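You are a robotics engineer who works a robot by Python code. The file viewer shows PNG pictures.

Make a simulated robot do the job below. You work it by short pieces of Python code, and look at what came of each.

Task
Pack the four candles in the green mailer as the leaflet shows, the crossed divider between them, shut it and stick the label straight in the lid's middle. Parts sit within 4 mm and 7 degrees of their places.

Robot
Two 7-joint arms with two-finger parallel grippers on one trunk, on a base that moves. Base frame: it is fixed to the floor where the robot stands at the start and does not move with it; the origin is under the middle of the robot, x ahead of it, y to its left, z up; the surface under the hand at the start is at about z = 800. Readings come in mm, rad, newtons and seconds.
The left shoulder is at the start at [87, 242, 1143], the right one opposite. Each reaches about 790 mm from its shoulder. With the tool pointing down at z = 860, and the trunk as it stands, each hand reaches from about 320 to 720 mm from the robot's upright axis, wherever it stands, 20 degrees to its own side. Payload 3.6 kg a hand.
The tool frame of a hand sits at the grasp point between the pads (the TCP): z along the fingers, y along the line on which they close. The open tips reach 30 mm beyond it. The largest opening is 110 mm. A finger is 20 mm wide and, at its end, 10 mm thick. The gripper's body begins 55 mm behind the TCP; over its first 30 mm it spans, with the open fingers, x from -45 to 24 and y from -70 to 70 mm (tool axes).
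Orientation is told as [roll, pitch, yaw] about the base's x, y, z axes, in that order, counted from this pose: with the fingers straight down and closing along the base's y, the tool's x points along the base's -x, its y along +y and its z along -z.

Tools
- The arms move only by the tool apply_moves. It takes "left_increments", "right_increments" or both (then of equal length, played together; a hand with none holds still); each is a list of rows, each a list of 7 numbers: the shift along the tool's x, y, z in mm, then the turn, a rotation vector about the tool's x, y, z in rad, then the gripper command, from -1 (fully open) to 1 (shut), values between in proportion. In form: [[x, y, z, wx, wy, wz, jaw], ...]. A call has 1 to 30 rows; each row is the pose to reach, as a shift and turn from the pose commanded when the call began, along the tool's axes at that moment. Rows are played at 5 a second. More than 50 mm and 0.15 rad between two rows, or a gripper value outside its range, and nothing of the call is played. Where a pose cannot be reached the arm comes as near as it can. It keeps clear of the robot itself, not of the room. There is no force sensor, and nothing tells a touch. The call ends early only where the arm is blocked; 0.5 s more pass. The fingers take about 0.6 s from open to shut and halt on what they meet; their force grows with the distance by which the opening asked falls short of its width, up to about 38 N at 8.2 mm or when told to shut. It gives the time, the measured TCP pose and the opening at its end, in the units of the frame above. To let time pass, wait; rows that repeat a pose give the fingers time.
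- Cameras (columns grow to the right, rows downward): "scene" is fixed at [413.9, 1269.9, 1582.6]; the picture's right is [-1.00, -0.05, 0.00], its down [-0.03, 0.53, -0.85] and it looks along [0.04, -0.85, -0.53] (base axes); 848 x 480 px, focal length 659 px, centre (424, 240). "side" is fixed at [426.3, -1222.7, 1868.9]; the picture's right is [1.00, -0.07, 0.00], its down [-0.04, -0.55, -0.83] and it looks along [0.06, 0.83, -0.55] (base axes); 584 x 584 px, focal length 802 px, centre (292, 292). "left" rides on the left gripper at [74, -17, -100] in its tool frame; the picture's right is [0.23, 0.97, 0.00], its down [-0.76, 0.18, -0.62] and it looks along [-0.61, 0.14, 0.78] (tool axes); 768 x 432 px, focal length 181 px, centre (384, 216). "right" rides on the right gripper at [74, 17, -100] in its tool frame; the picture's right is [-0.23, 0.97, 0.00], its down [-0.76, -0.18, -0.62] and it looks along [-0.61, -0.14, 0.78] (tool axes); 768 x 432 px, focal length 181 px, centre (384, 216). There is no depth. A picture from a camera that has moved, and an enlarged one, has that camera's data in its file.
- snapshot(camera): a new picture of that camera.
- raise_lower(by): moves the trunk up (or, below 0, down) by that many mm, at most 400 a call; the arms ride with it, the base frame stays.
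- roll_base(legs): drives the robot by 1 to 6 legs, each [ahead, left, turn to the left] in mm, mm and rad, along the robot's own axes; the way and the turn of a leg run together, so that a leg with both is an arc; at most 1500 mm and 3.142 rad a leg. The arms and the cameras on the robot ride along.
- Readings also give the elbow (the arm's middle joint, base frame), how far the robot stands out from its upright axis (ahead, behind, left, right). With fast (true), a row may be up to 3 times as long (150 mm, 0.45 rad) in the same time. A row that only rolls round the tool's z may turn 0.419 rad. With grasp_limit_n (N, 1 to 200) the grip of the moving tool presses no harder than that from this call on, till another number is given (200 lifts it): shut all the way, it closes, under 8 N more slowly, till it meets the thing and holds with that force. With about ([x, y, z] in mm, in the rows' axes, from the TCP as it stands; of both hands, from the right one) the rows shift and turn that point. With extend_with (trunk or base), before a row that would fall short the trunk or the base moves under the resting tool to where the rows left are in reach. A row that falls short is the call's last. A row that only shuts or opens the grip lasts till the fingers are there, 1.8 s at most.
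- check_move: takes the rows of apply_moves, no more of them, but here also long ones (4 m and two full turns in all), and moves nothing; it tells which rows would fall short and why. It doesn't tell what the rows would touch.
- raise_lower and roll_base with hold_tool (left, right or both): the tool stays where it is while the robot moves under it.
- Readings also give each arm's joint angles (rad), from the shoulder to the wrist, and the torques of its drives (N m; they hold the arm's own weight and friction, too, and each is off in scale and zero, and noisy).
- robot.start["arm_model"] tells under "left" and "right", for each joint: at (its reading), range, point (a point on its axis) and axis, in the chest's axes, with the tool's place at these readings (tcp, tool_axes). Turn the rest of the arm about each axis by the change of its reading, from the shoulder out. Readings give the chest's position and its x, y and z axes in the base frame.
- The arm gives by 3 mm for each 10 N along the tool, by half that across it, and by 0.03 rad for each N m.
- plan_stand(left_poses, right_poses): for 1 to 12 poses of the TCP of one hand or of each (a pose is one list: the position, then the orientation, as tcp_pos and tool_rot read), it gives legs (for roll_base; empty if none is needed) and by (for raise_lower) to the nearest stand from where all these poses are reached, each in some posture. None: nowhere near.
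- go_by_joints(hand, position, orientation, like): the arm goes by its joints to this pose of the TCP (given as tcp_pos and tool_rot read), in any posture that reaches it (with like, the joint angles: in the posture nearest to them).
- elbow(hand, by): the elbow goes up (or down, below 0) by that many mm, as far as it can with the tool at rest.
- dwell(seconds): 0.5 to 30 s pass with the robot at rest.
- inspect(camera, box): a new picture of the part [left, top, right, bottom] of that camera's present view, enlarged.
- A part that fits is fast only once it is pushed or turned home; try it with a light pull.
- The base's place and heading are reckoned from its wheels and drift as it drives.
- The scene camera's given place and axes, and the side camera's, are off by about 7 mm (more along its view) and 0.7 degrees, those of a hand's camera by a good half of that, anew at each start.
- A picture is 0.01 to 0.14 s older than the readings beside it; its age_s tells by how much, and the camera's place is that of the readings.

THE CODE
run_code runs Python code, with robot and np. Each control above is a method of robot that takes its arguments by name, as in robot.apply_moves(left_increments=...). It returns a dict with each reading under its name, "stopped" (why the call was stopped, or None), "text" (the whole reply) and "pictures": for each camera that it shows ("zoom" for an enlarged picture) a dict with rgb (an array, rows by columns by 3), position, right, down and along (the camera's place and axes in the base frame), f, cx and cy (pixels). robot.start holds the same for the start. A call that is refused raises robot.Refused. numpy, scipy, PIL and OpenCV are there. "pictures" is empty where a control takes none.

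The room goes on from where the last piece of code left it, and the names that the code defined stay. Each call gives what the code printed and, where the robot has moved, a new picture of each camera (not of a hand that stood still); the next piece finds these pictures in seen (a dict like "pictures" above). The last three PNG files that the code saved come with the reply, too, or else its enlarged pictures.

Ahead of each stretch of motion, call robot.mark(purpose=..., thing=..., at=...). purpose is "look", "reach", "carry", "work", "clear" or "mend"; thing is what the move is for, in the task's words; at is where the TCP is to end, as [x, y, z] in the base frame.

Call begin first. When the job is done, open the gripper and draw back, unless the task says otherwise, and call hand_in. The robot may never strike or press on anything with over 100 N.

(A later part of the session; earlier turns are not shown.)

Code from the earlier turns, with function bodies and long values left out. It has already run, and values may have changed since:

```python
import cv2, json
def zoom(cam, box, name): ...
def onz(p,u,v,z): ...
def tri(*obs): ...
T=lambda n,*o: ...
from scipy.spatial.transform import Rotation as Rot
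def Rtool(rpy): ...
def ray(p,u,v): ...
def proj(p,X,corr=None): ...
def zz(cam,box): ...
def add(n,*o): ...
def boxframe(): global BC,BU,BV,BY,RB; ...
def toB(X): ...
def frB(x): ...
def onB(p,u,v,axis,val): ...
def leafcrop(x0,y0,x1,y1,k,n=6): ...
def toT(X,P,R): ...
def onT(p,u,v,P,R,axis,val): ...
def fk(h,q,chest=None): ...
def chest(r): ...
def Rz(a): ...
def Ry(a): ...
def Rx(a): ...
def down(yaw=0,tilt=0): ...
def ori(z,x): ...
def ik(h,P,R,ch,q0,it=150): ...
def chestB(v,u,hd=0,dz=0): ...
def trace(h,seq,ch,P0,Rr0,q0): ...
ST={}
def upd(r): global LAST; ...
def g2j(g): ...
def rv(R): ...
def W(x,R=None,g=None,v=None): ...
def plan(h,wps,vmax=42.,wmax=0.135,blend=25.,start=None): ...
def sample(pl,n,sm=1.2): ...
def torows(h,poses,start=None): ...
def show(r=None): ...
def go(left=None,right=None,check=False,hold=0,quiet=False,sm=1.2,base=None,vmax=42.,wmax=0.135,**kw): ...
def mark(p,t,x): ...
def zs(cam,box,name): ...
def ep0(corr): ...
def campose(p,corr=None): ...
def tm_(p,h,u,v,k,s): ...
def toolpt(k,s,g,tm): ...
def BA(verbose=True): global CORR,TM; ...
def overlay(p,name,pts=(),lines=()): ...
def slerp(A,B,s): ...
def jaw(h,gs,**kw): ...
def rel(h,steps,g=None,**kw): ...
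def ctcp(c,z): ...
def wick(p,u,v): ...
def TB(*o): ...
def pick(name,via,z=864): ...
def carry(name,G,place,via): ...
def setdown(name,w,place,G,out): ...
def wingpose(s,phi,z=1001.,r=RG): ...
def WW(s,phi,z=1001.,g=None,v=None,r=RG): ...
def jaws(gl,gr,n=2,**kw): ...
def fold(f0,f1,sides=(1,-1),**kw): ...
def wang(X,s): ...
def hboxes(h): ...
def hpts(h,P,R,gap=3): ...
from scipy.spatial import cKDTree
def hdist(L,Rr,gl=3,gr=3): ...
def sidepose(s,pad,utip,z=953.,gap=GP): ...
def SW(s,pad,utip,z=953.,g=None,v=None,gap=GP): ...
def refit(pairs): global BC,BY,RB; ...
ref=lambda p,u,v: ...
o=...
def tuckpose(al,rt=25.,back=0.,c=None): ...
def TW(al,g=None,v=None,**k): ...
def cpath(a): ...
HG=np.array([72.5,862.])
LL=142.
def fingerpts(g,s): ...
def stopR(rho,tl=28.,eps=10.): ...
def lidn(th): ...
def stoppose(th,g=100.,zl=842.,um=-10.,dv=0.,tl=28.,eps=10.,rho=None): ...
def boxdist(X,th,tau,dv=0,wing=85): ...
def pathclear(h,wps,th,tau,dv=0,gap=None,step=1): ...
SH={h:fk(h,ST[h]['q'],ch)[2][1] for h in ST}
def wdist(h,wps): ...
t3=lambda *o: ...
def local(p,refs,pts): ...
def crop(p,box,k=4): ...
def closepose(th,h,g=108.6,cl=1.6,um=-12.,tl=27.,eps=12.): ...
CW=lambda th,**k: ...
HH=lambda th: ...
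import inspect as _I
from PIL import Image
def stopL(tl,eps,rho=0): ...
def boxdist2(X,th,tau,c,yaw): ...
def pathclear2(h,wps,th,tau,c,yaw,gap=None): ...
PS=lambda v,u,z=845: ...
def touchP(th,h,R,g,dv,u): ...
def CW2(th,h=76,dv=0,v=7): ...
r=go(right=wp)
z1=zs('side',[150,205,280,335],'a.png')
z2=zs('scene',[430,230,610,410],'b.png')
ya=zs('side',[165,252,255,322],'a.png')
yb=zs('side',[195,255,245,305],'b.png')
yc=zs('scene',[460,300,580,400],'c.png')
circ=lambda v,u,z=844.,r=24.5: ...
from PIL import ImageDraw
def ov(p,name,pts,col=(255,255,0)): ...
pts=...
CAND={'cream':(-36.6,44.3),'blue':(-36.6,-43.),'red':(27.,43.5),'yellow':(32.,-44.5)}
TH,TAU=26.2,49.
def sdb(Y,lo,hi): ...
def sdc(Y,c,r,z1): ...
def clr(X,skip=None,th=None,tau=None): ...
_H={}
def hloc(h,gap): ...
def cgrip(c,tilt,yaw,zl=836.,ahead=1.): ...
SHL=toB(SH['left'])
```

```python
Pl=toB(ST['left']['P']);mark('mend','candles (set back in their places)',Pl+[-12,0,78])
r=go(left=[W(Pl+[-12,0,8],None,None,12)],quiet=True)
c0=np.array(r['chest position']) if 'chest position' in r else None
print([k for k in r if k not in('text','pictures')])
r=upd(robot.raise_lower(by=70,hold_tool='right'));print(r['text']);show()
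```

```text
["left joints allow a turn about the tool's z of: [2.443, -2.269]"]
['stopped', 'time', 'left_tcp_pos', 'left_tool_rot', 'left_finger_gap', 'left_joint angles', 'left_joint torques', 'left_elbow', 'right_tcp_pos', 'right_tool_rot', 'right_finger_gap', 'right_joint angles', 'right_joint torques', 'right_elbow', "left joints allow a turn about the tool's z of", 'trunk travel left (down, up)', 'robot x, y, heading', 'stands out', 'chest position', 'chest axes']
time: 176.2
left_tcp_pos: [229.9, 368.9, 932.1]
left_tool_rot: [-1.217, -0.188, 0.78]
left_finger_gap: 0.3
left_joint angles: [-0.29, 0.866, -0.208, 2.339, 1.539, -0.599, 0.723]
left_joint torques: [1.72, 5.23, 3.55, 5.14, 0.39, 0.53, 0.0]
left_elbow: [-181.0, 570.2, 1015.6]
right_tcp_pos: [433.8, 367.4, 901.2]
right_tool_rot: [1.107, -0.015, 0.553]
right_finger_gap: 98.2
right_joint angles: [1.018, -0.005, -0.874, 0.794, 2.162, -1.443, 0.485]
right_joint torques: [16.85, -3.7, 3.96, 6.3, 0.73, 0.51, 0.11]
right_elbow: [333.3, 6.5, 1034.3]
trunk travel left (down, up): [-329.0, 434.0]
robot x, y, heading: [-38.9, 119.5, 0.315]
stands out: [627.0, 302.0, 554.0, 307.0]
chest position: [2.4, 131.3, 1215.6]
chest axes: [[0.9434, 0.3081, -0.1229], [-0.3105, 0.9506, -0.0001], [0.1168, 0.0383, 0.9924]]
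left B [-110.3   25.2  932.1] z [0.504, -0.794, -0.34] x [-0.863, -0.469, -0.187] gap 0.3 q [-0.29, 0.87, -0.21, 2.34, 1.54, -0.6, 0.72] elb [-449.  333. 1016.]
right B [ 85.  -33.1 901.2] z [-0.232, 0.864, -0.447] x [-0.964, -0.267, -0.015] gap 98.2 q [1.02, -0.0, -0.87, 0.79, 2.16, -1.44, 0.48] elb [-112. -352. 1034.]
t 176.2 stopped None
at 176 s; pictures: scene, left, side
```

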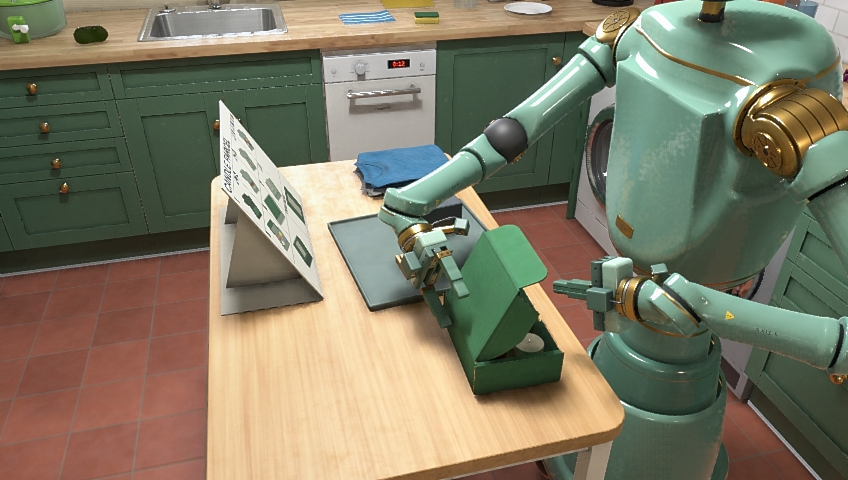

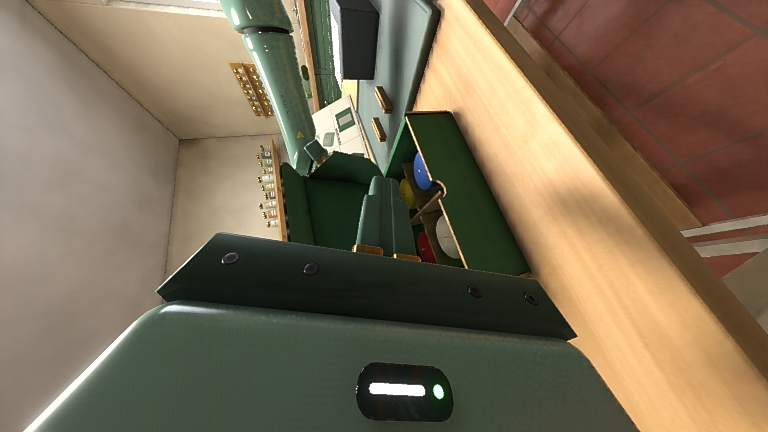

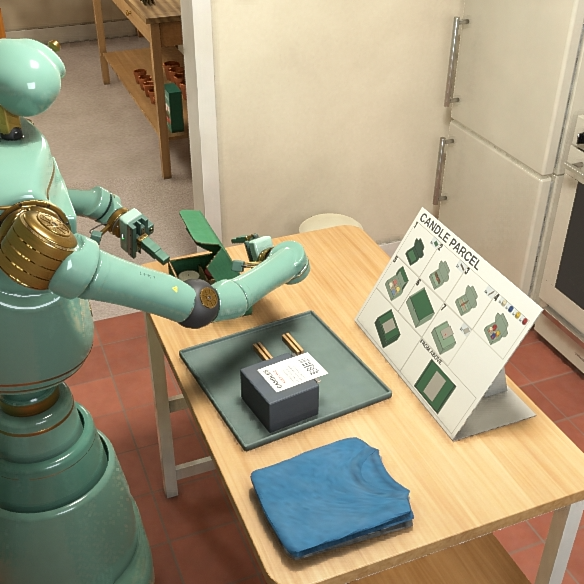

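```python
def setSH(r):
    A=np.array(r['chest axes']).T;c=np.array(r['chest position'])
    SH['left']=c+A@[19.4,241.5,.2];SH['right']=c+A@[19.4,-241.5,.2];print(toB(SH['left']),toB(SH['right']))
setSH(r);SHL=toB(SH['left'])
WPOLY=np.array([(0,2),(-15.5,9),(-31.6,25),(-51,59.7),(-51,115),(0,137.7)])
def wingpts(th):
    from matplotlib.path import Path
    g=np.stack(np.meshgrid(np.arange(-51,.1,1.5),np.arange(0,139,1.5)),-1).reshape(-1,2);g=g[Path(WPOLY).contains_points(g,radius=-1e-3)|Path(WPOLY).contains_points(g,radius=1e-3)]
    Q=np.concatenate([np.c_[g[:,0],s*(86.5-g[:,0]*.09),g[:,1]] for s in(1,-1)]);return Q@Ry(-th).T+[HG[0],0,HG[1]]
try: WT=cKDTree(wingpts(26.2))
except Exception as e:
    print(e)
    def wingpts(th):
        g=np.stack(np.meshgrid(np.arange(-51,.1,1.5),np.arange(0,139,1.5)),-1).reshape(-1,2)
        g=g[[cv2.pointPolygonTest(WPOLY.astype(np.float32),(float(a),float(b)),False)>=0 for a,b in g]]
        Q=np.concatenate([np.c_[g[:,0],s*(86.5-g[:,0]*.09),g[:,1]] for s in(1,-1)]);return Q@Ry(-th).T+[HG[0],0,HG[1]]
    WT=cKDTree(wingpts(26.2))
def clr2(X,skip=None):
    d=clr(X,skip);d['wings']=round(float(WT.query(X)[0].min()),1);return d
def pclr(wps,skip=None,h='left',start=None,gap=None):
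    pl=plan(h,wps,start=start);n=int(np.ceil(pl[0][-1]+1.2));res=[];w=[]
    for p,r_,j in sample(pl,n):
        res.append(clr2(hloc(h,gap or int(round((1-j)*55))+1)@(RB.T@r_).T+toB(p),skip));w.append(int(np.linalg.norm(p-190*r_[:,2]-SH[h])))
    print({k:min(x[k] for x in res) for k in res[0]},'wrist',min(w),max(w),'rows',n)
for n,c in CAND.items():
    res=[]
    for tilt in range(22,58,3):
        for yaw in range(-24,25,4):
            m={}
            for dv,gap in((0,56),(6 if n=='red' else 4,56)):
                P,R=cgrip((c[0]+dv,c[1]),tilt,yaw,837.5);d=clr2(hloc('left',gap)@R.T+P,n)
                m={k:min(m.get(k,99),v) for k,v in d.items()}
            w=np.linalg.norm(P-235*R[:,2]-SHL)
            res.append((round(min(m['strips']+1.5,m['cand']+1.5,m['walls'],m['lid']-2,m['wings']-1.5,m['tuck']-4,w-246),1),tilt,yaw,int(w),m))
    res.sort(key=lambda a:-a[0]);print(n)
    for a in res[:5]: print('  ',a)
```

```text
[-383.8  102.5 1213.4] [-367.9 -380.2 1213.4]
No module named 'matplotlib'
cream
   (5.0, 37, 12, 273, {'walls': 5.0, 'strips': 3.8, 'cand': 19.9, 'lid': 59.3, 'wings': 34.2, 'tuck': 30.5, 'table': 36.0})
   (4.9, 34, 12, 276, {'walls': 4.9, 'strips': 4.0, 'cand': 19.1, 'lid': 54.3, 'wings': 30.2, 'tuck': 23.4, 'table': 36.0})
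   (4.8, 31, 12, 281, {'walls': 4.8, 'strips': 3.5, 'cand': 18.4, 'lid': 49.4, 'wings': 26.7, 'tuck': 17.3, 'table': 36.0})
   (4.4, 28, 12, 287, {'walls': 4.7, 'strips': 2.9, 'cand': 17.8, 'lid': 44.7, 'wings': 23.9, 'tuck': 11.8, 'table': 36.0})
   (4.3, 40, 8, 265, {'walls': 4.3, 'strips': 3.8, 'cand': 22.6, 'lid': 66.0, 'wings': 36.8, 'tuck': 39.1, 'table': 36.0})
blue
   (4.5, 28, -8, 303, {'walls': 5.2, 'strips': 3.0, 'cand': 24.7, 'lid': 45.9, 'wings': 25.2, 'tuck': 13.7, 'table': 36.0})
   (4.4, 28, -12, 301, {'walls': 6.0, 'strips': 2.9, 'cand': 23.2, 'lid': 44.7, 'wings': 25.1, 'tuck': 11.8, 'table': 36.0})
   (4.4, 31, -12, 293, {'walls': 6.1, 'strips': 2.9, 'cand': 23.8, 'lid': 49.4, 'wings': 27.9, 'tuck': 17.3, 'table': 36.0})
   (4.4, 31, -8, 296, {'walls': 5.3, 'strips': 2.9, 'cand': 24.4, 'lid': 50.7, 'wings': 27.3, 'tuck': 18.3, 'table': 36.0})
   (4.4, 37, -4, 289, {'walls': 4.4, 'strips': 3.0, 'cand': 24.3, 'lid': 62.2, 'wings': 32.3, 'tuck': 33.6, 'table': 36.0})
red
   (3.8, 52, 8, 310, {'walls': 5.4, 'strips': 2.3, 'cand': 20.7, 'lid': 21.2, 'wings': 7.9, 'tuck': 29.5, 'table': 36.0})
   (3.7, 55, 4, 307, {'walls': 4.2, 'strips': 2.2, 'cand': 20.6, 'lid': 24.0, 'wings': 8.2, 'tuck': 36.9, 'table': 36.0})
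   (3.4, 49, 12, 316, {'walls': 6.4, 'strips': 1.9, 'cand': 20.8, 'lid': 18.6, 'wings': 6.2, 'tuck': 18.3, 'table': 36.0})
   (3.4, 55, 8, 312, {'walls': 5.6, 'strips': 1.9, 'cand': 18.8, 'lid': 21.7, 'wings': 10.2, 'tuck': 36.4, 'table': 36.0})
   (3.2, 52, 12, 316, {'walls': 6.6, 'strips': 1.7, 'cand': 19.0, 'lid': 19.0, 'wings': 11.0, 'tuck': 26.9, 'table': 36.0})
yellow
   (4.1, 52, -8, 323, {'walls': 4.4, 'strips': 3.2, 'cand': 20.2, 'lid': 18.5, 'wings': 5.6, 'tuck': 27.5, 'table': 36.0})
   (4.0, 49, -16, 319, {'walls': 5.1, 'strips': 2.5, 'cand': 19.2, 'lid': 14.1, 'wings': 7.5, 'tuck': 13.5, 'table': 36.0})
   (4.0, 52, -12, 320, {'walls': 5.6, 'strips': 2.5, 'cand': 19.1, 'lid': 16.4, 'wings': 8.2, 'tuck': 25.1, 'table': 36.0})
   (3.9, 49, -20, 318, {'walls': 5.0, 'strips': 2.4, 'cand': 18.8, 'lid': 12.5, 'wings': 10.7, 'tuck': 10.0, 'table': 36.0})
   (3.7, 55, -8, 324, {'walls': 4.6, 'strips': 2.2, 'cand': 19.7, 'lid': 19.0, 'wings': 8.2, 'tuck': 35.6, 'table': 36.0})
at 176 s; pictures: none, as the robot has not moved
```

```python
Pc,Rc=cgrip(CAND['cream'],38,10,837.5);pre=Pc-46*Rc[:,2]
Rm=ori(np.array([.5,-.4,-.77]),(-1,0,0))
wp=[W((-84,27,912),Rm,30),W(pre,Rc,56)]
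pclr(wp);go(left=wp,check=True);print(pre)
```

```text
{'walls': 7.4, 'strips': 23.2, 'cand': 29.3, 'lid': 78.5, 'wings': 53.6, 'tuck': 35.5, 'table': 69.1} wrist 251 285 rows 11
11 rows: every row is in reach
[-73.9  37.7 903.5]
at 176 s; pictures: scene, side
```

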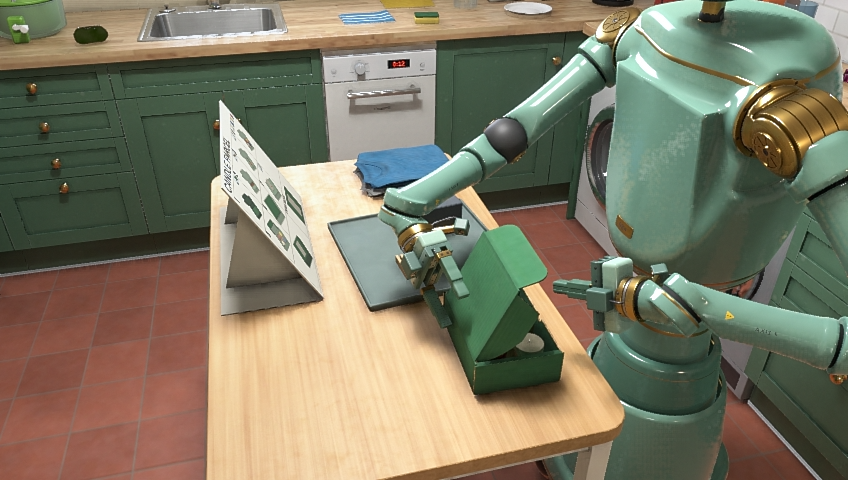

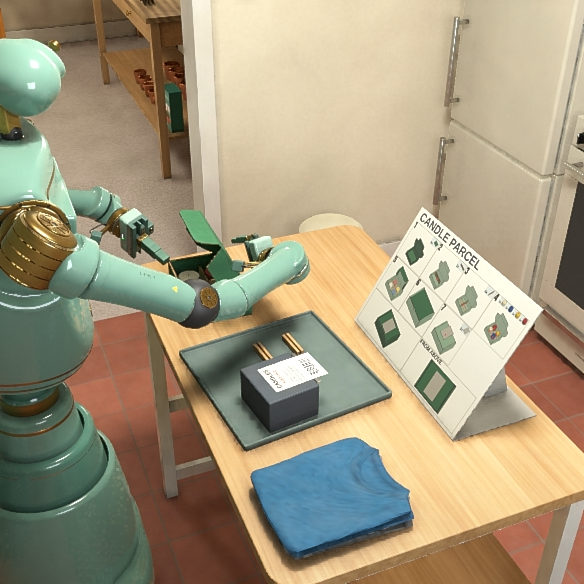

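```python
wp=[W((-85,27,916),Rm,30),W(pre+[0,0,2],Rc,56)]
mark('mend','cream candle',pre)
r=go(left=wp)
l1=zs('left',[250,90,500,290],'a.png');s1=zs('side',[150,230,260,340],'b.png');c1=zs('scene',[460,280,600,400],'c.png')
```

```text
["left joints allow a turn about the tool's z of: [6.109, -1.745]"]
left B [-73.5  37.2 907.1] z [0.601, 0.105, -0.792] x [-0.78, -0.139, -0.61] gap 56.1 q [0.22, 0.48, -0.74, 2.43, 0.67, -2.23, 1.74] elb [-339.  229.  932.]
right B [ 85.2 -33.2 901.6] z [-0.232, 0.864, -0.446] x [-0.964, -0.266, -0.014] gap 98.2 q [1.02, -0.0, -0.87, 0.8, 2.16, -1.44, 0.49] elb [-114. -349. 1034.]
t 179.0 stopped None
at 179 s; pictures: scene, left, side, a.png, b.png, c.png
```

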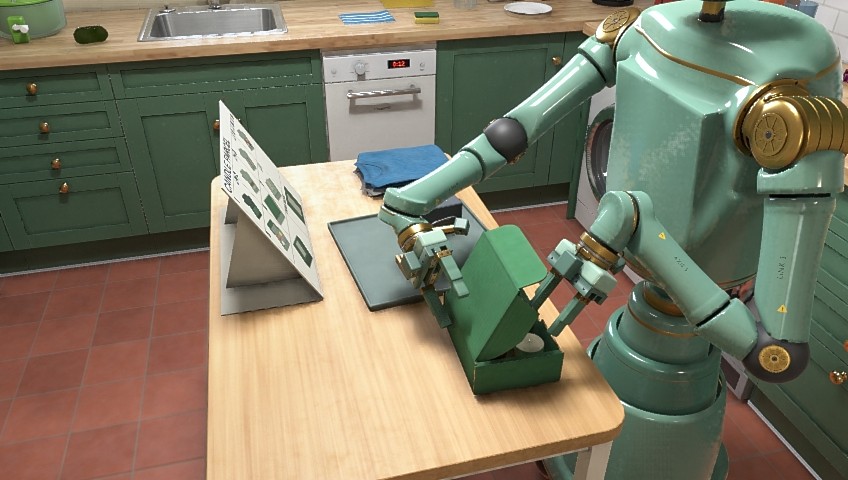

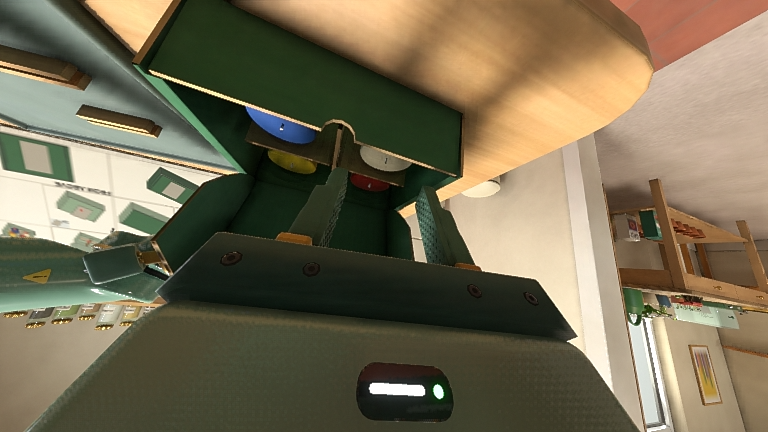

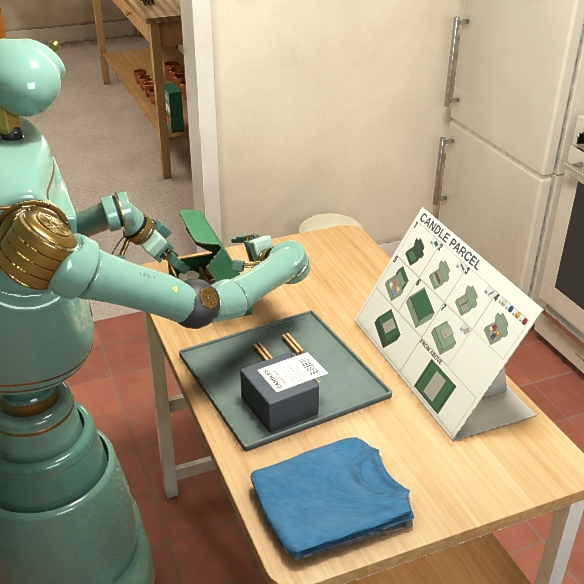

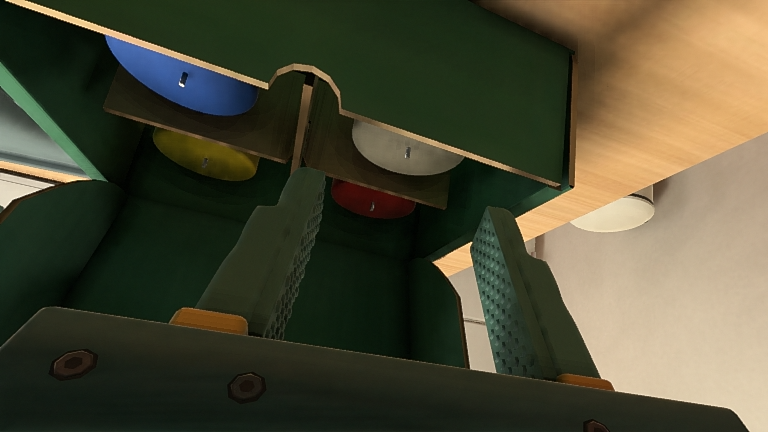

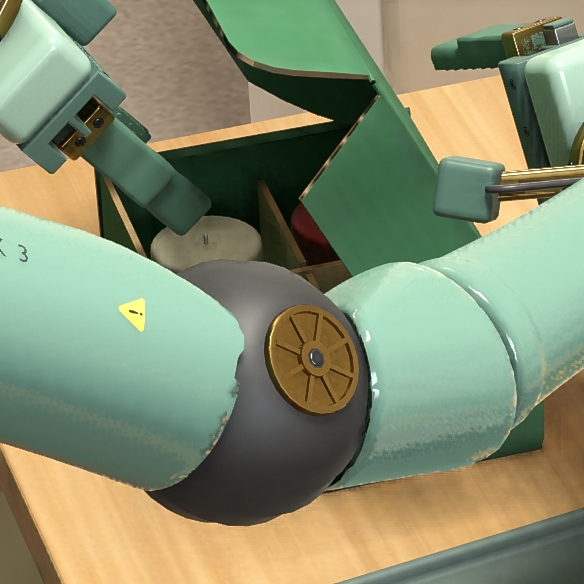

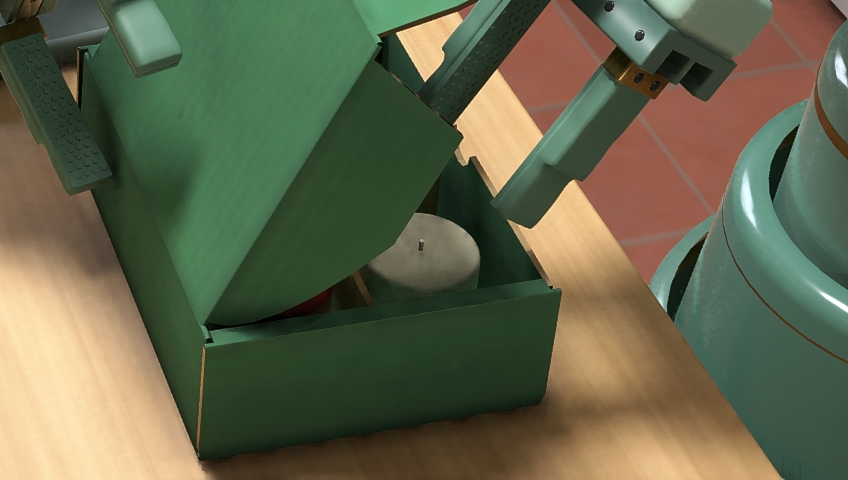

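```python
l2=zs('left',[240,100,368,180],'a.png');l3=zs('left',[340,130,468,202],'b.png');l4=zs('left',[120,40,280,190],'c.png')
for n,px in dict(blue=(182,84),yellow=(205.5,165),cream=(408,156),red=(373,211),longR=(103,108),longL=(445,208),FL=(574,187)).items():
    print(n,onB(l1,*px,2,863.2 if n=='FL' else 850.5 if 'long' in n else 849.4))
print(TB((s1,205.5,235),(c1,421.5,240)),TB((s1,95,164),(c1,561,290)))
```

```text
blue [-34.3 -46.  849.4]
yellow [ 34.1 -46.2 849.4]
cream [-34.7  43.4 849.4]
red [ 35.5  47.  849.4]
longR [  0.5 -81.9 850.5]
longL [  2.2  79.3 850.5]
FL [-72.3  99.4 863.2]
([-36.7, 43.4, 849.5], [0.2, 0.2]) ([-73.8, 98.1, 862.9], [0.1, 0.1])
at 179 s; pictures: a.png, b.png, c.png
```

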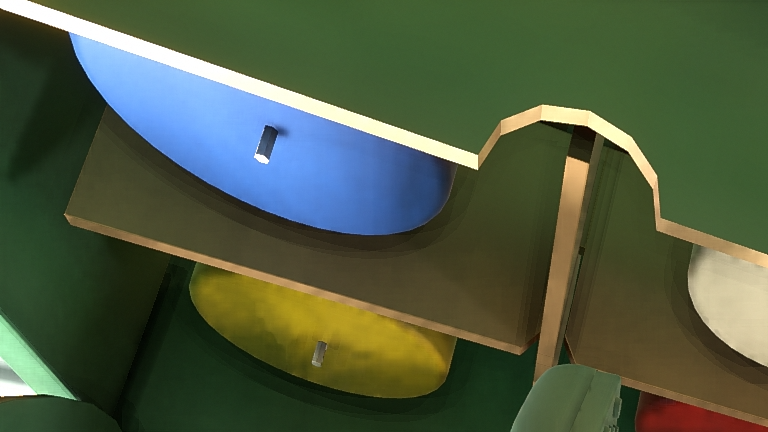

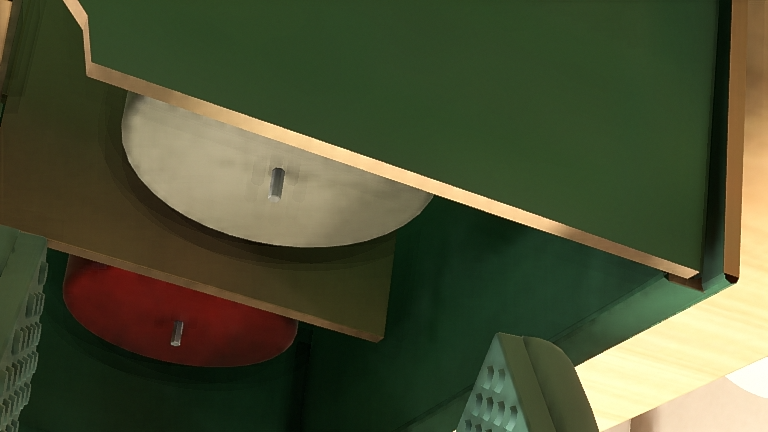

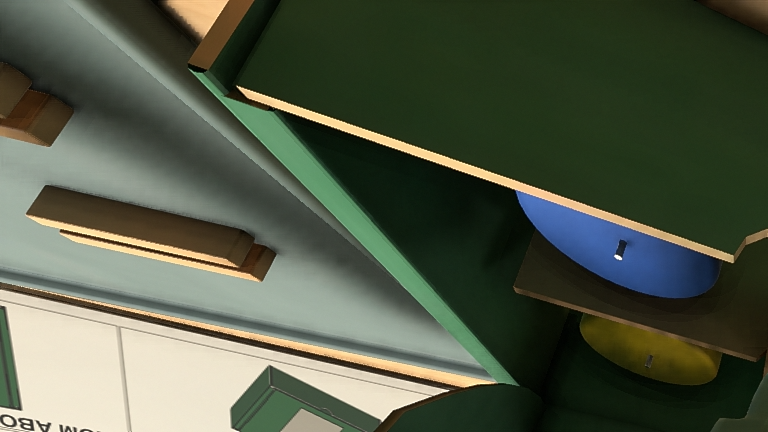

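```python
from scipy.optimize import least_squares
def ray(p,u,v):
    o=toB(onB_base(p,u,v)) if False else None
def rayB(p,u,v):
    a=onB(p,u,v,2,800.);b=onB(p,u,v,2,900.);d=a-b;return d/np.linalg.norm(d)
def camO(p,px):
    # centre from two rays
    A=[];b=[]
    for q in((0,0),(700,400),(0,400)):
        a=onB(p,*q,0,0.);c=onB(p,*q,0,50.);d=(a-c)/np.linalg.norm(a-c);M=np.eye(3)-np.outer(d,d);A.append(M);b.append(M@a)
    return np.linalg.lstsq(np.vstack(A),np.concatenate(b),rcond=None)[0]
def dirB(p,O,u,v):
    d=onB(p,u,v,0,0.)-O;return d/np.linalg.norm(d)
def pnp(refs,pts,sig=(1.5,0.01)):
    O=camO(refs[0][0],None);D=np.array([dirB(p,O,*px) for p,px,X in refs]);X=np.array([x[2] for x in refs],float)
    def f(a):
        d=Rot.from_rotvec(a[3:]).apply(D);e=X-(O+a[:3]);e=e-(e*d).sum(1)[:,None]*d
        return np.r_[e.ravel()/0.4,a[:3]/sig[0],a[3:]/sig[1]]
    s=least_squares(f,np.zeros(6));a=s.x;print('O',O,'dO',a[:3].round(1),'rot',np.degrees(a[3:]).round(2),'res',np.linalg.norm((s.fun[:-6]*.4).reshape(-1,3),axis=1).round(1))
    out={}
    for n,(p,px,z) in pts.items():
        d=Rot.from_rotvec(a[3:]).apply(dirB(p,O,*px));o=O+a[:3];out[n]=(o+d*(z-o[2])/d[2])[:2].round(1)
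    print({k:v.tolist() for k,v in out.items()});return out
PTS={'cream':(l3,(276,200),849.4),'blue':(l2,(263,160),849.4),'red':(l3,(176,345),849.4),'yellow':(l2,(317,364),849.4),'longL':(l3,(380,340),850.5),'longR':(l2,(67,218),850.5),'redbase':(l3,(178,322),844.5),'yelbase':(l2,(321,343),844.5),'creambase':(l3,(279,170),844.5),'bluebase':(l2,(271,128),844.5)}
o=pnp([(l3,(738,281),(-74,99,863.2)),(l4,(189,68),(-74,-99,863.2)),(l3,(276,200),(-36.7,43.6,849.4)),(l2,(263,160),(-36.5,-43.5,849.4)),(l3,(380,340),(-2.3,78.7,850.5)),(l2,(67,218),(-2.3,-78.5,850.5))],PTS)
ov(yb,'a.png',circ(*o['red'])+circ(*o['yellow'])+[frB([*o['yellow'],844.5])]+circ(*o['blue'])+circ(*o['cream']))
```

```text
Traceback (most recent call last):
  File "code127", line 25, in <module>
    o=pnp([(l3,(738,281),(-74,99,863.2)),(l4,(189,68),(-74,-99,863.2)),(l3,(276,200),(-36.7,43.6,849.4)),(l2,(263,160),(-36.5,-43.5,849.4)),(l3,(380,340),(-2.3,78.7,850.5)),(l2,(67,218),(-2.3,-78.5,850.5))],PTS)
  File "code127", line 15, in pnp
    O=camO(refs[0][0],None);D=np.array([dirB(p,O,*px) for p,px,X in refs]);X=np.array([x[2] for x in refs],float)
  File "code127", line 10, in camO
    a=onB(p,*q,0,0.);c=onB(p,*q,0,50.);d=(a-c)/np.linalg.norm(a-c);M=np.eye(3)-np.outer(d,d);A.append(M);b.append(M@a)
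  File "code10", line 17, in onB
    o,d=ray(p,u,v);o=toB(o);d=d@RB
    ^^^
TypeError: cannot unpack non-iterable NoneType object
at 179 s; pictures: none, as the robot has not moved
```

```python
def ray(p,u,v):
    o,R=campose(p); d=R@np.array([(u-p['cx'])/p['f'],(v-p['cy'])/p['f'],1]); return o,d/np.linalg.norm(d)
print(onB(l1,408,156,2,849.4))
def camO(p,px): return toB(ray(p,0,0)[0])
def dirB(p,O,u,v): return ray(p,u,v)[1]@RB
o=pnp([(l3,(738,281),(-74,99,863.2)),(l4,(189,68),(-74,-99,863.2)),(l3,(276,200),(-36.7,43.6,849.4)),(l2,(263,160),(-36.5,-43.5,849.4)),(l3,(380,340),(-2.3,78.7,850.5)),(l2,(67,218),(-2.3,-78.5,850.5))],PTS)
ov(yb,'a.png',circ(*o['red'])+circ(*o['yellow'])+[frB([*o['yellow'],844.5])]+circ(*o['blue'])+circ(*o['cream']))
```

```text
[-34.7  43.4 849.4]
O [-182.1    1.3  939.3] dO [ 1.   0.6 -1.1] rot [-0.   0.4  0.2] res [0.4 0.1 0.5 0.3 0.2 0.3]
{'cream': [-36.1, 44.1], 'blue': [-36.3, -43.8], 'red': [29.3, 46.3], 'yellow': [31.9, -44.6], 'longL': [-1.9, 79.0], 'longR': [-3.1, -78.3], 'redbase': [28.7, 45.7], 'yelbase': [32.1, -45.1], 'creambase': [-36.6, 43.8], 'bluebase': [-37.1, -43.9]}
at 179 s; pictures: a.png
```

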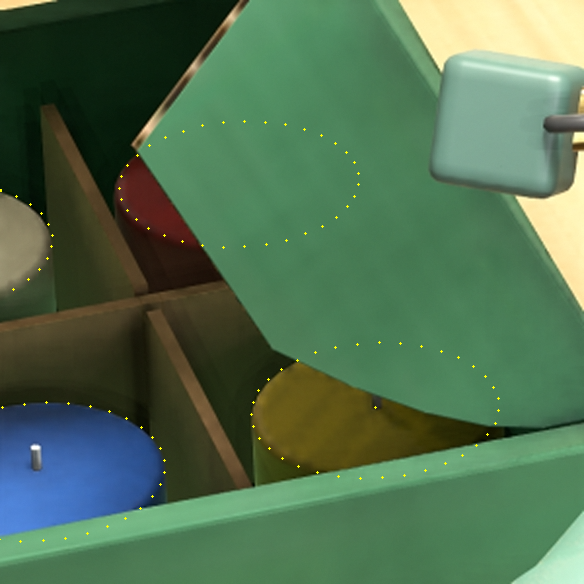

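```python
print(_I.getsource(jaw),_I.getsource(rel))
CAND={'cream':(-36.5,43.8),'blue':(-36.6,-43.8),'red':(28.4,45.8),'yellow':(32.,-44.8)}
TGT={'cream':(-32.6,42.4),'blue':(-32.6,-42.4),'red':(33.7,42.4),'yellow':(33.7,-42.4)}
GR={'cream':(38,10),'red':(51,10),'yellow':(51,-11),'blue':(38,-8)}
for n in GR:
    for c,g in((CAND[n],56),(TGT[n],55)):
        P,R=cgrip(c,*GR[n],837.5);print(n,P.round(1),clr2(hloc('left',g)@R.T+P,n),hdist((P,R),(toB(ST['right']['P']),RB.T@ST['right']['R']),56,98))
def stt(P,R): return (frB(P),RB@R)
G0=lambda n:cgrip(CAND[n],*GR[n],837.5);G1=lambda n:cgrip(TGT[n],*GR[n],837.5)
def up(G,d,dz=0): return G[0]-d*G[1][:,2]+[0,0,dz]
ways={'red':[W(up(G1('cream'),12,12),G1('cream')[1],None,14),W(up(G0('red'),48,4),G0('red')[1],None,25),W(up(G0('red'),16,2),G0('red')[1],None,18),W(*G0('red'),None,8)],
 'yellow':[W(up(G1('red'),26,3),G1('red')[1],None,12),W(up(G1('red'),44,4),G1('red')[1],None,20),W(up(G0('yellow'),44,4),G0('yellow')[1],None,30),W(up(G0('yellow'),18,2),G0('yellow')[1],None,18),W(*G0('yellow'),None,8)],
 'blue':[W(up(G1('yellow'),26,3),G1('yellow')[1],None,12),W(up(G1('yellow'),55,3),G1('yellow')[1],None,22),W(up(G0('blue'),12,16),G0('blue')[1],None,25),W(*G0('blue'),None,8)]}
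for n,prev in(('red','cream'),('yellow','red'),('blue','yellow')):
    pl=plan('left',ways[n],start=stt(*G1(prev)));N=int(np.ceil(pl[0][-1]+1.2));print(n,N)
    for p,r_,j in sample(pl,N): print('   ',toB(p).round(0),clr2(hloc('left',56)@(RB.T@r_).T+toB(p)))
```

```text
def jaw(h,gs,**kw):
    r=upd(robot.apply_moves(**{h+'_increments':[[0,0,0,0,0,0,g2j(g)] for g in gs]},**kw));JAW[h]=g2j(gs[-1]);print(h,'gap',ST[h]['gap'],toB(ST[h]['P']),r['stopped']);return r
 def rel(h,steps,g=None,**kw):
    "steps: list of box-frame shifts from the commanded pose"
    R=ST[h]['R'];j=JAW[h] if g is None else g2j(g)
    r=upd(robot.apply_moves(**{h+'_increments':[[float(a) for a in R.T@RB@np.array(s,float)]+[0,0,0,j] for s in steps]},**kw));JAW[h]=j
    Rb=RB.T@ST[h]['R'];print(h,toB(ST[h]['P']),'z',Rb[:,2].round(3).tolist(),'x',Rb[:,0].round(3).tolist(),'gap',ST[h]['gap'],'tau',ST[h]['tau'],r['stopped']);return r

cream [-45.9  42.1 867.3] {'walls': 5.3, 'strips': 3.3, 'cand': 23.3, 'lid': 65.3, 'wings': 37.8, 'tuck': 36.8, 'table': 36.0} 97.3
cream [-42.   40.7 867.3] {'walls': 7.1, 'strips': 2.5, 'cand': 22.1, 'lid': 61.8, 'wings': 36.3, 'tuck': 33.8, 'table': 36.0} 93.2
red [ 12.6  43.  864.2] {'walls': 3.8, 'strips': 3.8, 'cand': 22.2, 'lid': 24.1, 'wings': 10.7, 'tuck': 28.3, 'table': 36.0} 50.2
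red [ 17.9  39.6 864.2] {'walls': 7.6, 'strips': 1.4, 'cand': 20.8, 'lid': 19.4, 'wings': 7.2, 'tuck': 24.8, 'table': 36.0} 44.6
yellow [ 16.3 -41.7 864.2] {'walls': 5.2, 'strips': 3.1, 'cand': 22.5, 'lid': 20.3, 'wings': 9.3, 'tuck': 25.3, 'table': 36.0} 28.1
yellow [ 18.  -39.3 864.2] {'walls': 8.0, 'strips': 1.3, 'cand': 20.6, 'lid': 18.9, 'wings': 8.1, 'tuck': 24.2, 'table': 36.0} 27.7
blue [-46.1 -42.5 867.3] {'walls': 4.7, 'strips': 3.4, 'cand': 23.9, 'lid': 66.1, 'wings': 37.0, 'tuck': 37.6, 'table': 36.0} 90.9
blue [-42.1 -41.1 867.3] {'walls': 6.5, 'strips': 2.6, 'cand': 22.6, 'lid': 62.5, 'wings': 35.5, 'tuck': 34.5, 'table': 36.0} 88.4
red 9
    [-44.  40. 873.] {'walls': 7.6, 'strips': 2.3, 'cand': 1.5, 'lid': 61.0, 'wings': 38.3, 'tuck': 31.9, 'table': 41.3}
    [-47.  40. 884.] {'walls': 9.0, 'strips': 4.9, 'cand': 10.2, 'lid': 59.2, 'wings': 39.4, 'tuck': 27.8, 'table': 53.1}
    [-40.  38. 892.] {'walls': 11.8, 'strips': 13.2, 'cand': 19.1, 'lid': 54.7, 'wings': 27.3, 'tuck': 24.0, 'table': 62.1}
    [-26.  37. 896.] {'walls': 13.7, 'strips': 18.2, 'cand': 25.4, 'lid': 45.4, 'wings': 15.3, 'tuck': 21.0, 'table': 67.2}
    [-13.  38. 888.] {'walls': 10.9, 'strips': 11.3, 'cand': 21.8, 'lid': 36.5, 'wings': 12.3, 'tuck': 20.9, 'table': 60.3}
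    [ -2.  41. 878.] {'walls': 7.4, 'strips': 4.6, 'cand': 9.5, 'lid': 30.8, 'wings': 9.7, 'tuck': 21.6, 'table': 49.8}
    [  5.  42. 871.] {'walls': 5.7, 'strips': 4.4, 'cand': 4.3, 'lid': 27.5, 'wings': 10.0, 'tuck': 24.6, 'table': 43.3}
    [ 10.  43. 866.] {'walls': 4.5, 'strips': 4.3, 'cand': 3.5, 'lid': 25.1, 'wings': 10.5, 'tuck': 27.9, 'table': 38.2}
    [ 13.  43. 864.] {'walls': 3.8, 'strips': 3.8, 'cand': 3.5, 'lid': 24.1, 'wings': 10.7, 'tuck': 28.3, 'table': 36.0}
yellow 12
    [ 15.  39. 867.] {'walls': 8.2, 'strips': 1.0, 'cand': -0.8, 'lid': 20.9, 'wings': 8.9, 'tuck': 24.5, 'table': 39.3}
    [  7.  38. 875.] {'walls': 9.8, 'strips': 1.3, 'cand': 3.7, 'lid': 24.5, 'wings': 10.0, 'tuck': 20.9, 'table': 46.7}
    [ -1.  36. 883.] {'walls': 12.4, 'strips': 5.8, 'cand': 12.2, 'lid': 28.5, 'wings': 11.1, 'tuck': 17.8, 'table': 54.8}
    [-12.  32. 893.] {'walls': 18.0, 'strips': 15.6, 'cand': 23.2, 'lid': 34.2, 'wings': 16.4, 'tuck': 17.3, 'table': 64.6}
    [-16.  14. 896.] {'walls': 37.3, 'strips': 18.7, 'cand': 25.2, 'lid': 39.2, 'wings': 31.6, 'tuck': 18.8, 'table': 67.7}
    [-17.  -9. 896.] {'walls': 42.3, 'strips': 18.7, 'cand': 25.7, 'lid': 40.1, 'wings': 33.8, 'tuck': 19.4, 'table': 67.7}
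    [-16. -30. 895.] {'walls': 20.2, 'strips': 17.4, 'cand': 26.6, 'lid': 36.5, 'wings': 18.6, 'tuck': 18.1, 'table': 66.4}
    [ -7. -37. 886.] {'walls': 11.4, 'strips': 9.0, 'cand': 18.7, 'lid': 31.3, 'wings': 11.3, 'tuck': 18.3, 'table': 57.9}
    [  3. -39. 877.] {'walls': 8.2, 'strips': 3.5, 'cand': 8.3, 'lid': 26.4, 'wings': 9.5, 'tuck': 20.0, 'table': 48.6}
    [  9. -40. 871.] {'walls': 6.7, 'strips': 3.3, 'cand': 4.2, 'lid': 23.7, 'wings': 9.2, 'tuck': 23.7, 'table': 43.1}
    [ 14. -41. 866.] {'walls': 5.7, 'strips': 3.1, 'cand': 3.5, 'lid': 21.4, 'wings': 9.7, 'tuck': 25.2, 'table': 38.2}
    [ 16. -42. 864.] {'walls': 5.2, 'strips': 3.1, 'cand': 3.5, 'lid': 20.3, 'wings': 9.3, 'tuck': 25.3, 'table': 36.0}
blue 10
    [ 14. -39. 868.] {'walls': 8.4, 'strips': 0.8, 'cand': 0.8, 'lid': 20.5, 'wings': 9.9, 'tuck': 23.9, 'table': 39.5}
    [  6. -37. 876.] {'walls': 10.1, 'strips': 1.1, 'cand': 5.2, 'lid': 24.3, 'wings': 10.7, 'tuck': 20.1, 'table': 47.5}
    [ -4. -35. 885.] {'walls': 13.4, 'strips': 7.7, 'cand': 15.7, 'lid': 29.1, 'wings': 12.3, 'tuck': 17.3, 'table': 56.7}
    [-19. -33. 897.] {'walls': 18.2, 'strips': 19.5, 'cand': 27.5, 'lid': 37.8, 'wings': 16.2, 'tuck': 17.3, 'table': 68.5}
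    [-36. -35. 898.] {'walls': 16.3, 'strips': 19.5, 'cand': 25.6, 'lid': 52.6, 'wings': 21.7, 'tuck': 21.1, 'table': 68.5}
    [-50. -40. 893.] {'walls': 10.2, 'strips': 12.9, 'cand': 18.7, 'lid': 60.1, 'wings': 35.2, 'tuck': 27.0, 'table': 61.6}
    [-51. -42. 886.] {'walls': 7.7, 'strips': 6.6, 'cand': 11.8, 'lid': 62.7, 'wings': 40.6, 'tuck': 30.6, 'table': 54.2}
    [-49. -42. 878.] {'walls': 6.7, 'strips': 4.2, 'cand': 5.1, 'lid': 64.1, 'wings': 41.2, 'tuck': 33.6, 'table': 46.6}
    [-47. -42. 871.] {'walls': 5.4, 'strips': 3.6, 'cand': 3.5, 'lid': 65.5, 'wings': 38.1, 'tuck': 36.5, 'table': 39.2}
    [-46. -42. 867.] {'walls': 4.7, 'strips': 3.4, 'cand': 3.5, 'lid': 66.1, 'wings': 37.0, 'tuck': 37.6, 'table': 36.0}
at 179 s; pictures: none, as the robot has not moved
```

```python
GR.update(red=(52,7),yellow=(52,-8));TGT.update(red=(33.7,42.7),yellow=(33.7,-42.7))
def shiftc(n):
    r=jaw('left',[0],grasp_limit_n=9)
    P0=toB(ST['left']['P']);R=RB.T@ST['left']['R'];y=R[:,1]
    c=np.array([*CAND[n],840.]);c=c+y*((P0-c)@y)   # centred by the pads
    d=np.array([TGT[n][0]-c[0],TGT[n][1]-c[1],0.3]);print('held at',c.round(1),'shift',d.round(1),'tip z',(P0+30*R[:,2]+10*R[:,0])[2].round(1))
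    rel('left',[d*.4,d*.8,d])
    P1=toB(ST['left']['P']);print('now',(c+P1-P0).round(1));return c+P1-P0
mark('mend','cream candle',G1('cream')[0])
G=G0('cream');r=go(left=[W(up(G,14,1),G[1],None,16),W(*G,None,7)],quiet=True);print(toB(ST['left']['P']),G[0])
cc=shiftc('cream')
s1=zs('side',[150,230,260,340],'b.png');c1=zs('scene',[460,280,600,400],'c.png')
```

```text
["left joints allow a turn about the tool's z of: [5.934, -1.92]"]
[-45.7  42.1 866.1] [-45.9  42.1 867.3]
left gap 48.4 [-45.5  42.5 866.1] None
held at [-36.6  44.1 840. ] shift [ 4.  -1.7  0.3] tip z 836.4
left [-41.4  38.3 867.3] z [0.611, 0.109, -0.784] x [-0.773, -0.136, -0.62] gap 48.4 tau [ 6.2  0.6  2.6  4.9 -0.3 -0.1  0. ] None
now [-32.4  39.9 841.2]
at 182 s; pictures: scene, left, side, b.png, c.png
```

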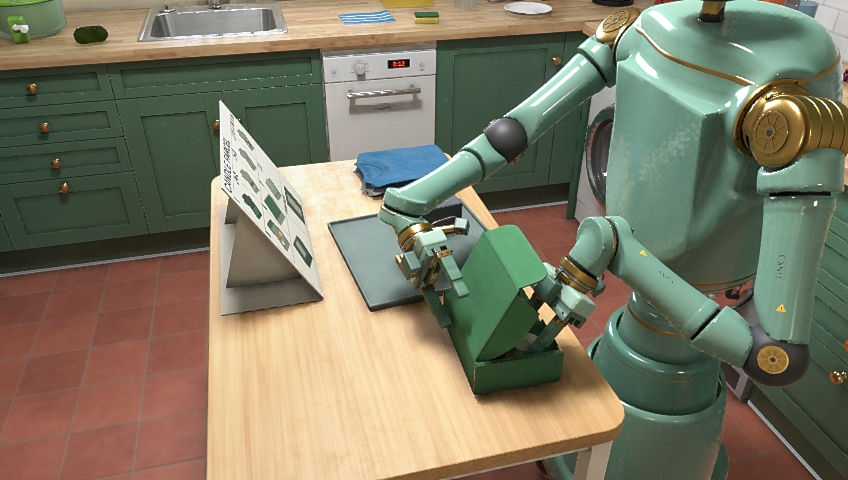

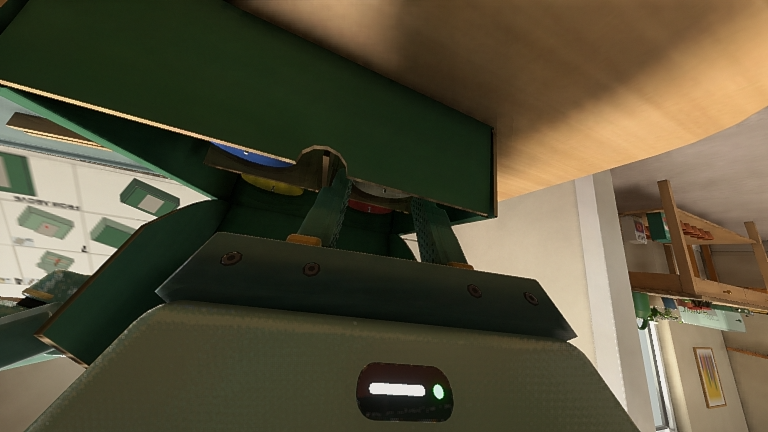

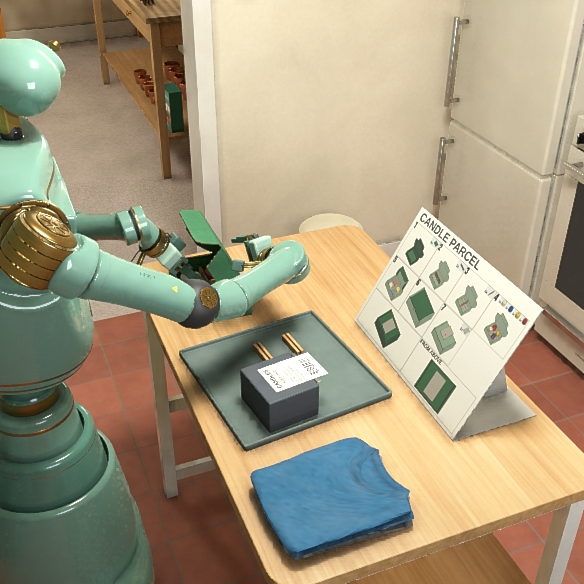

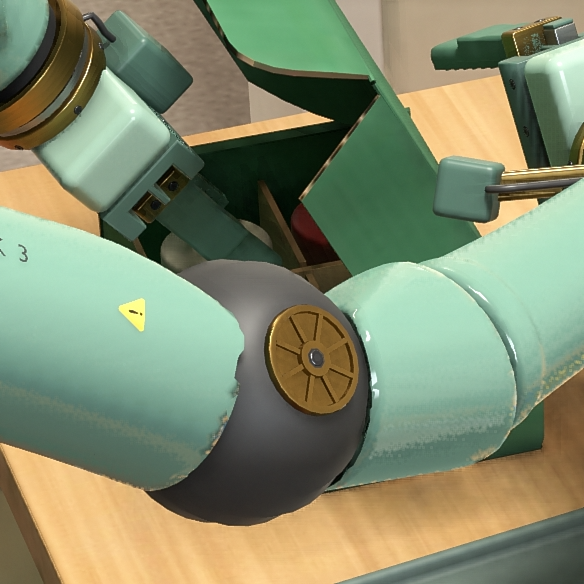

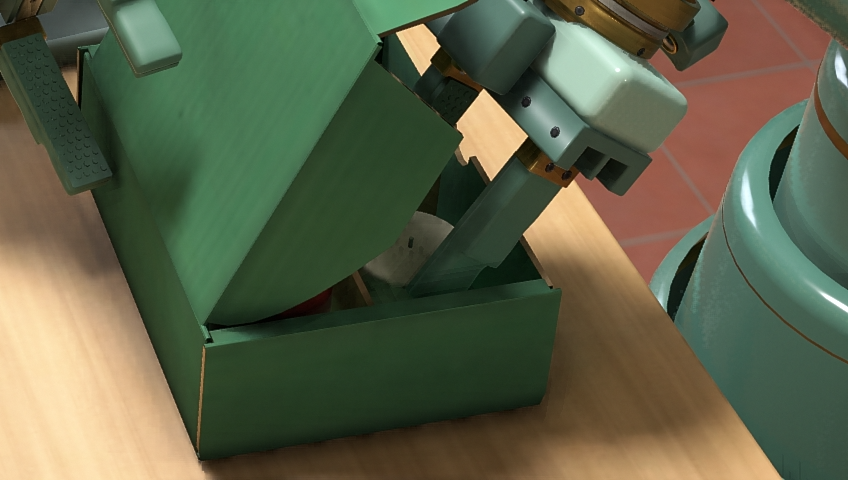

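```python
c2=zs('scene',[510,325,550,350],'a.png');l2=zs('left',[320,150,448,222],'b.png')
print(onB(c1,421.5,240,2,849.4),onB(c1,410.5,238,2,849.4),onB(c1,410.5,238,2,850.4))
```

```text
[-36.6  43.2 849.4] [-32.6  41.  849.4] [-32.1  42.1 850.4]
at 182 s; pictures: a.png, b.png
```

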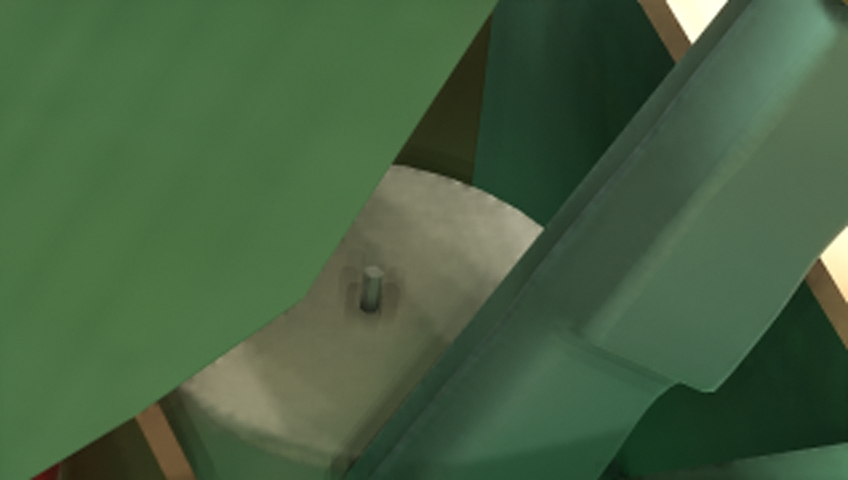

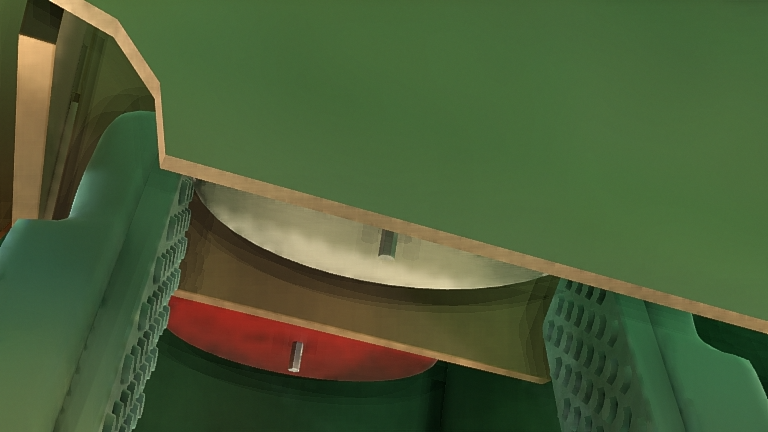

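```python
jaw('left',[54.5,54.5]);CAND['cream']=(-32.4,42.)
G=G0('red');Gc=G1('cream')
mark('mend','red candle',G1('red')[0])
wp=[W(up(Gc,12,12),Gc[1],None,14),W(up(G,48,4),G[1],None,25),W(up(G,18,2),G[1],None,16)]
r=go(left=wp)
l2=zs('left',[290,140,470,241],'a.png');s1=zs('side',[160,235,250,325],'b.png')
```

```text
left gap 54.5 [-41.5  38.4 867.4] None
["left joints allow a turn about the tool's z of: [5.934, -2.269]"]
left B [ -1.8  41.9 875.7] z [0.78, 0.097, -0.618] x [-0.613, -0.073, -0.786] gap 54.5 q [0.36, 0.61, -0.92, 2.18, 0.25, -1.68, 1.66] elb [-308.  264.  958.]
right B [ 85.3 -33.2 901.6] z [-0.232, 0.864, -0.446] x [-0.964, -0.266, -0.014] gap 98.2 q [1.02, -0.0, -0.87, 0.79, 2.16, -1.44, 0.48] elb [-111. -346. 1034.]
t 184.9 stopped None
at 185 s; pictures: scene, left, side, a.png, b.png
```

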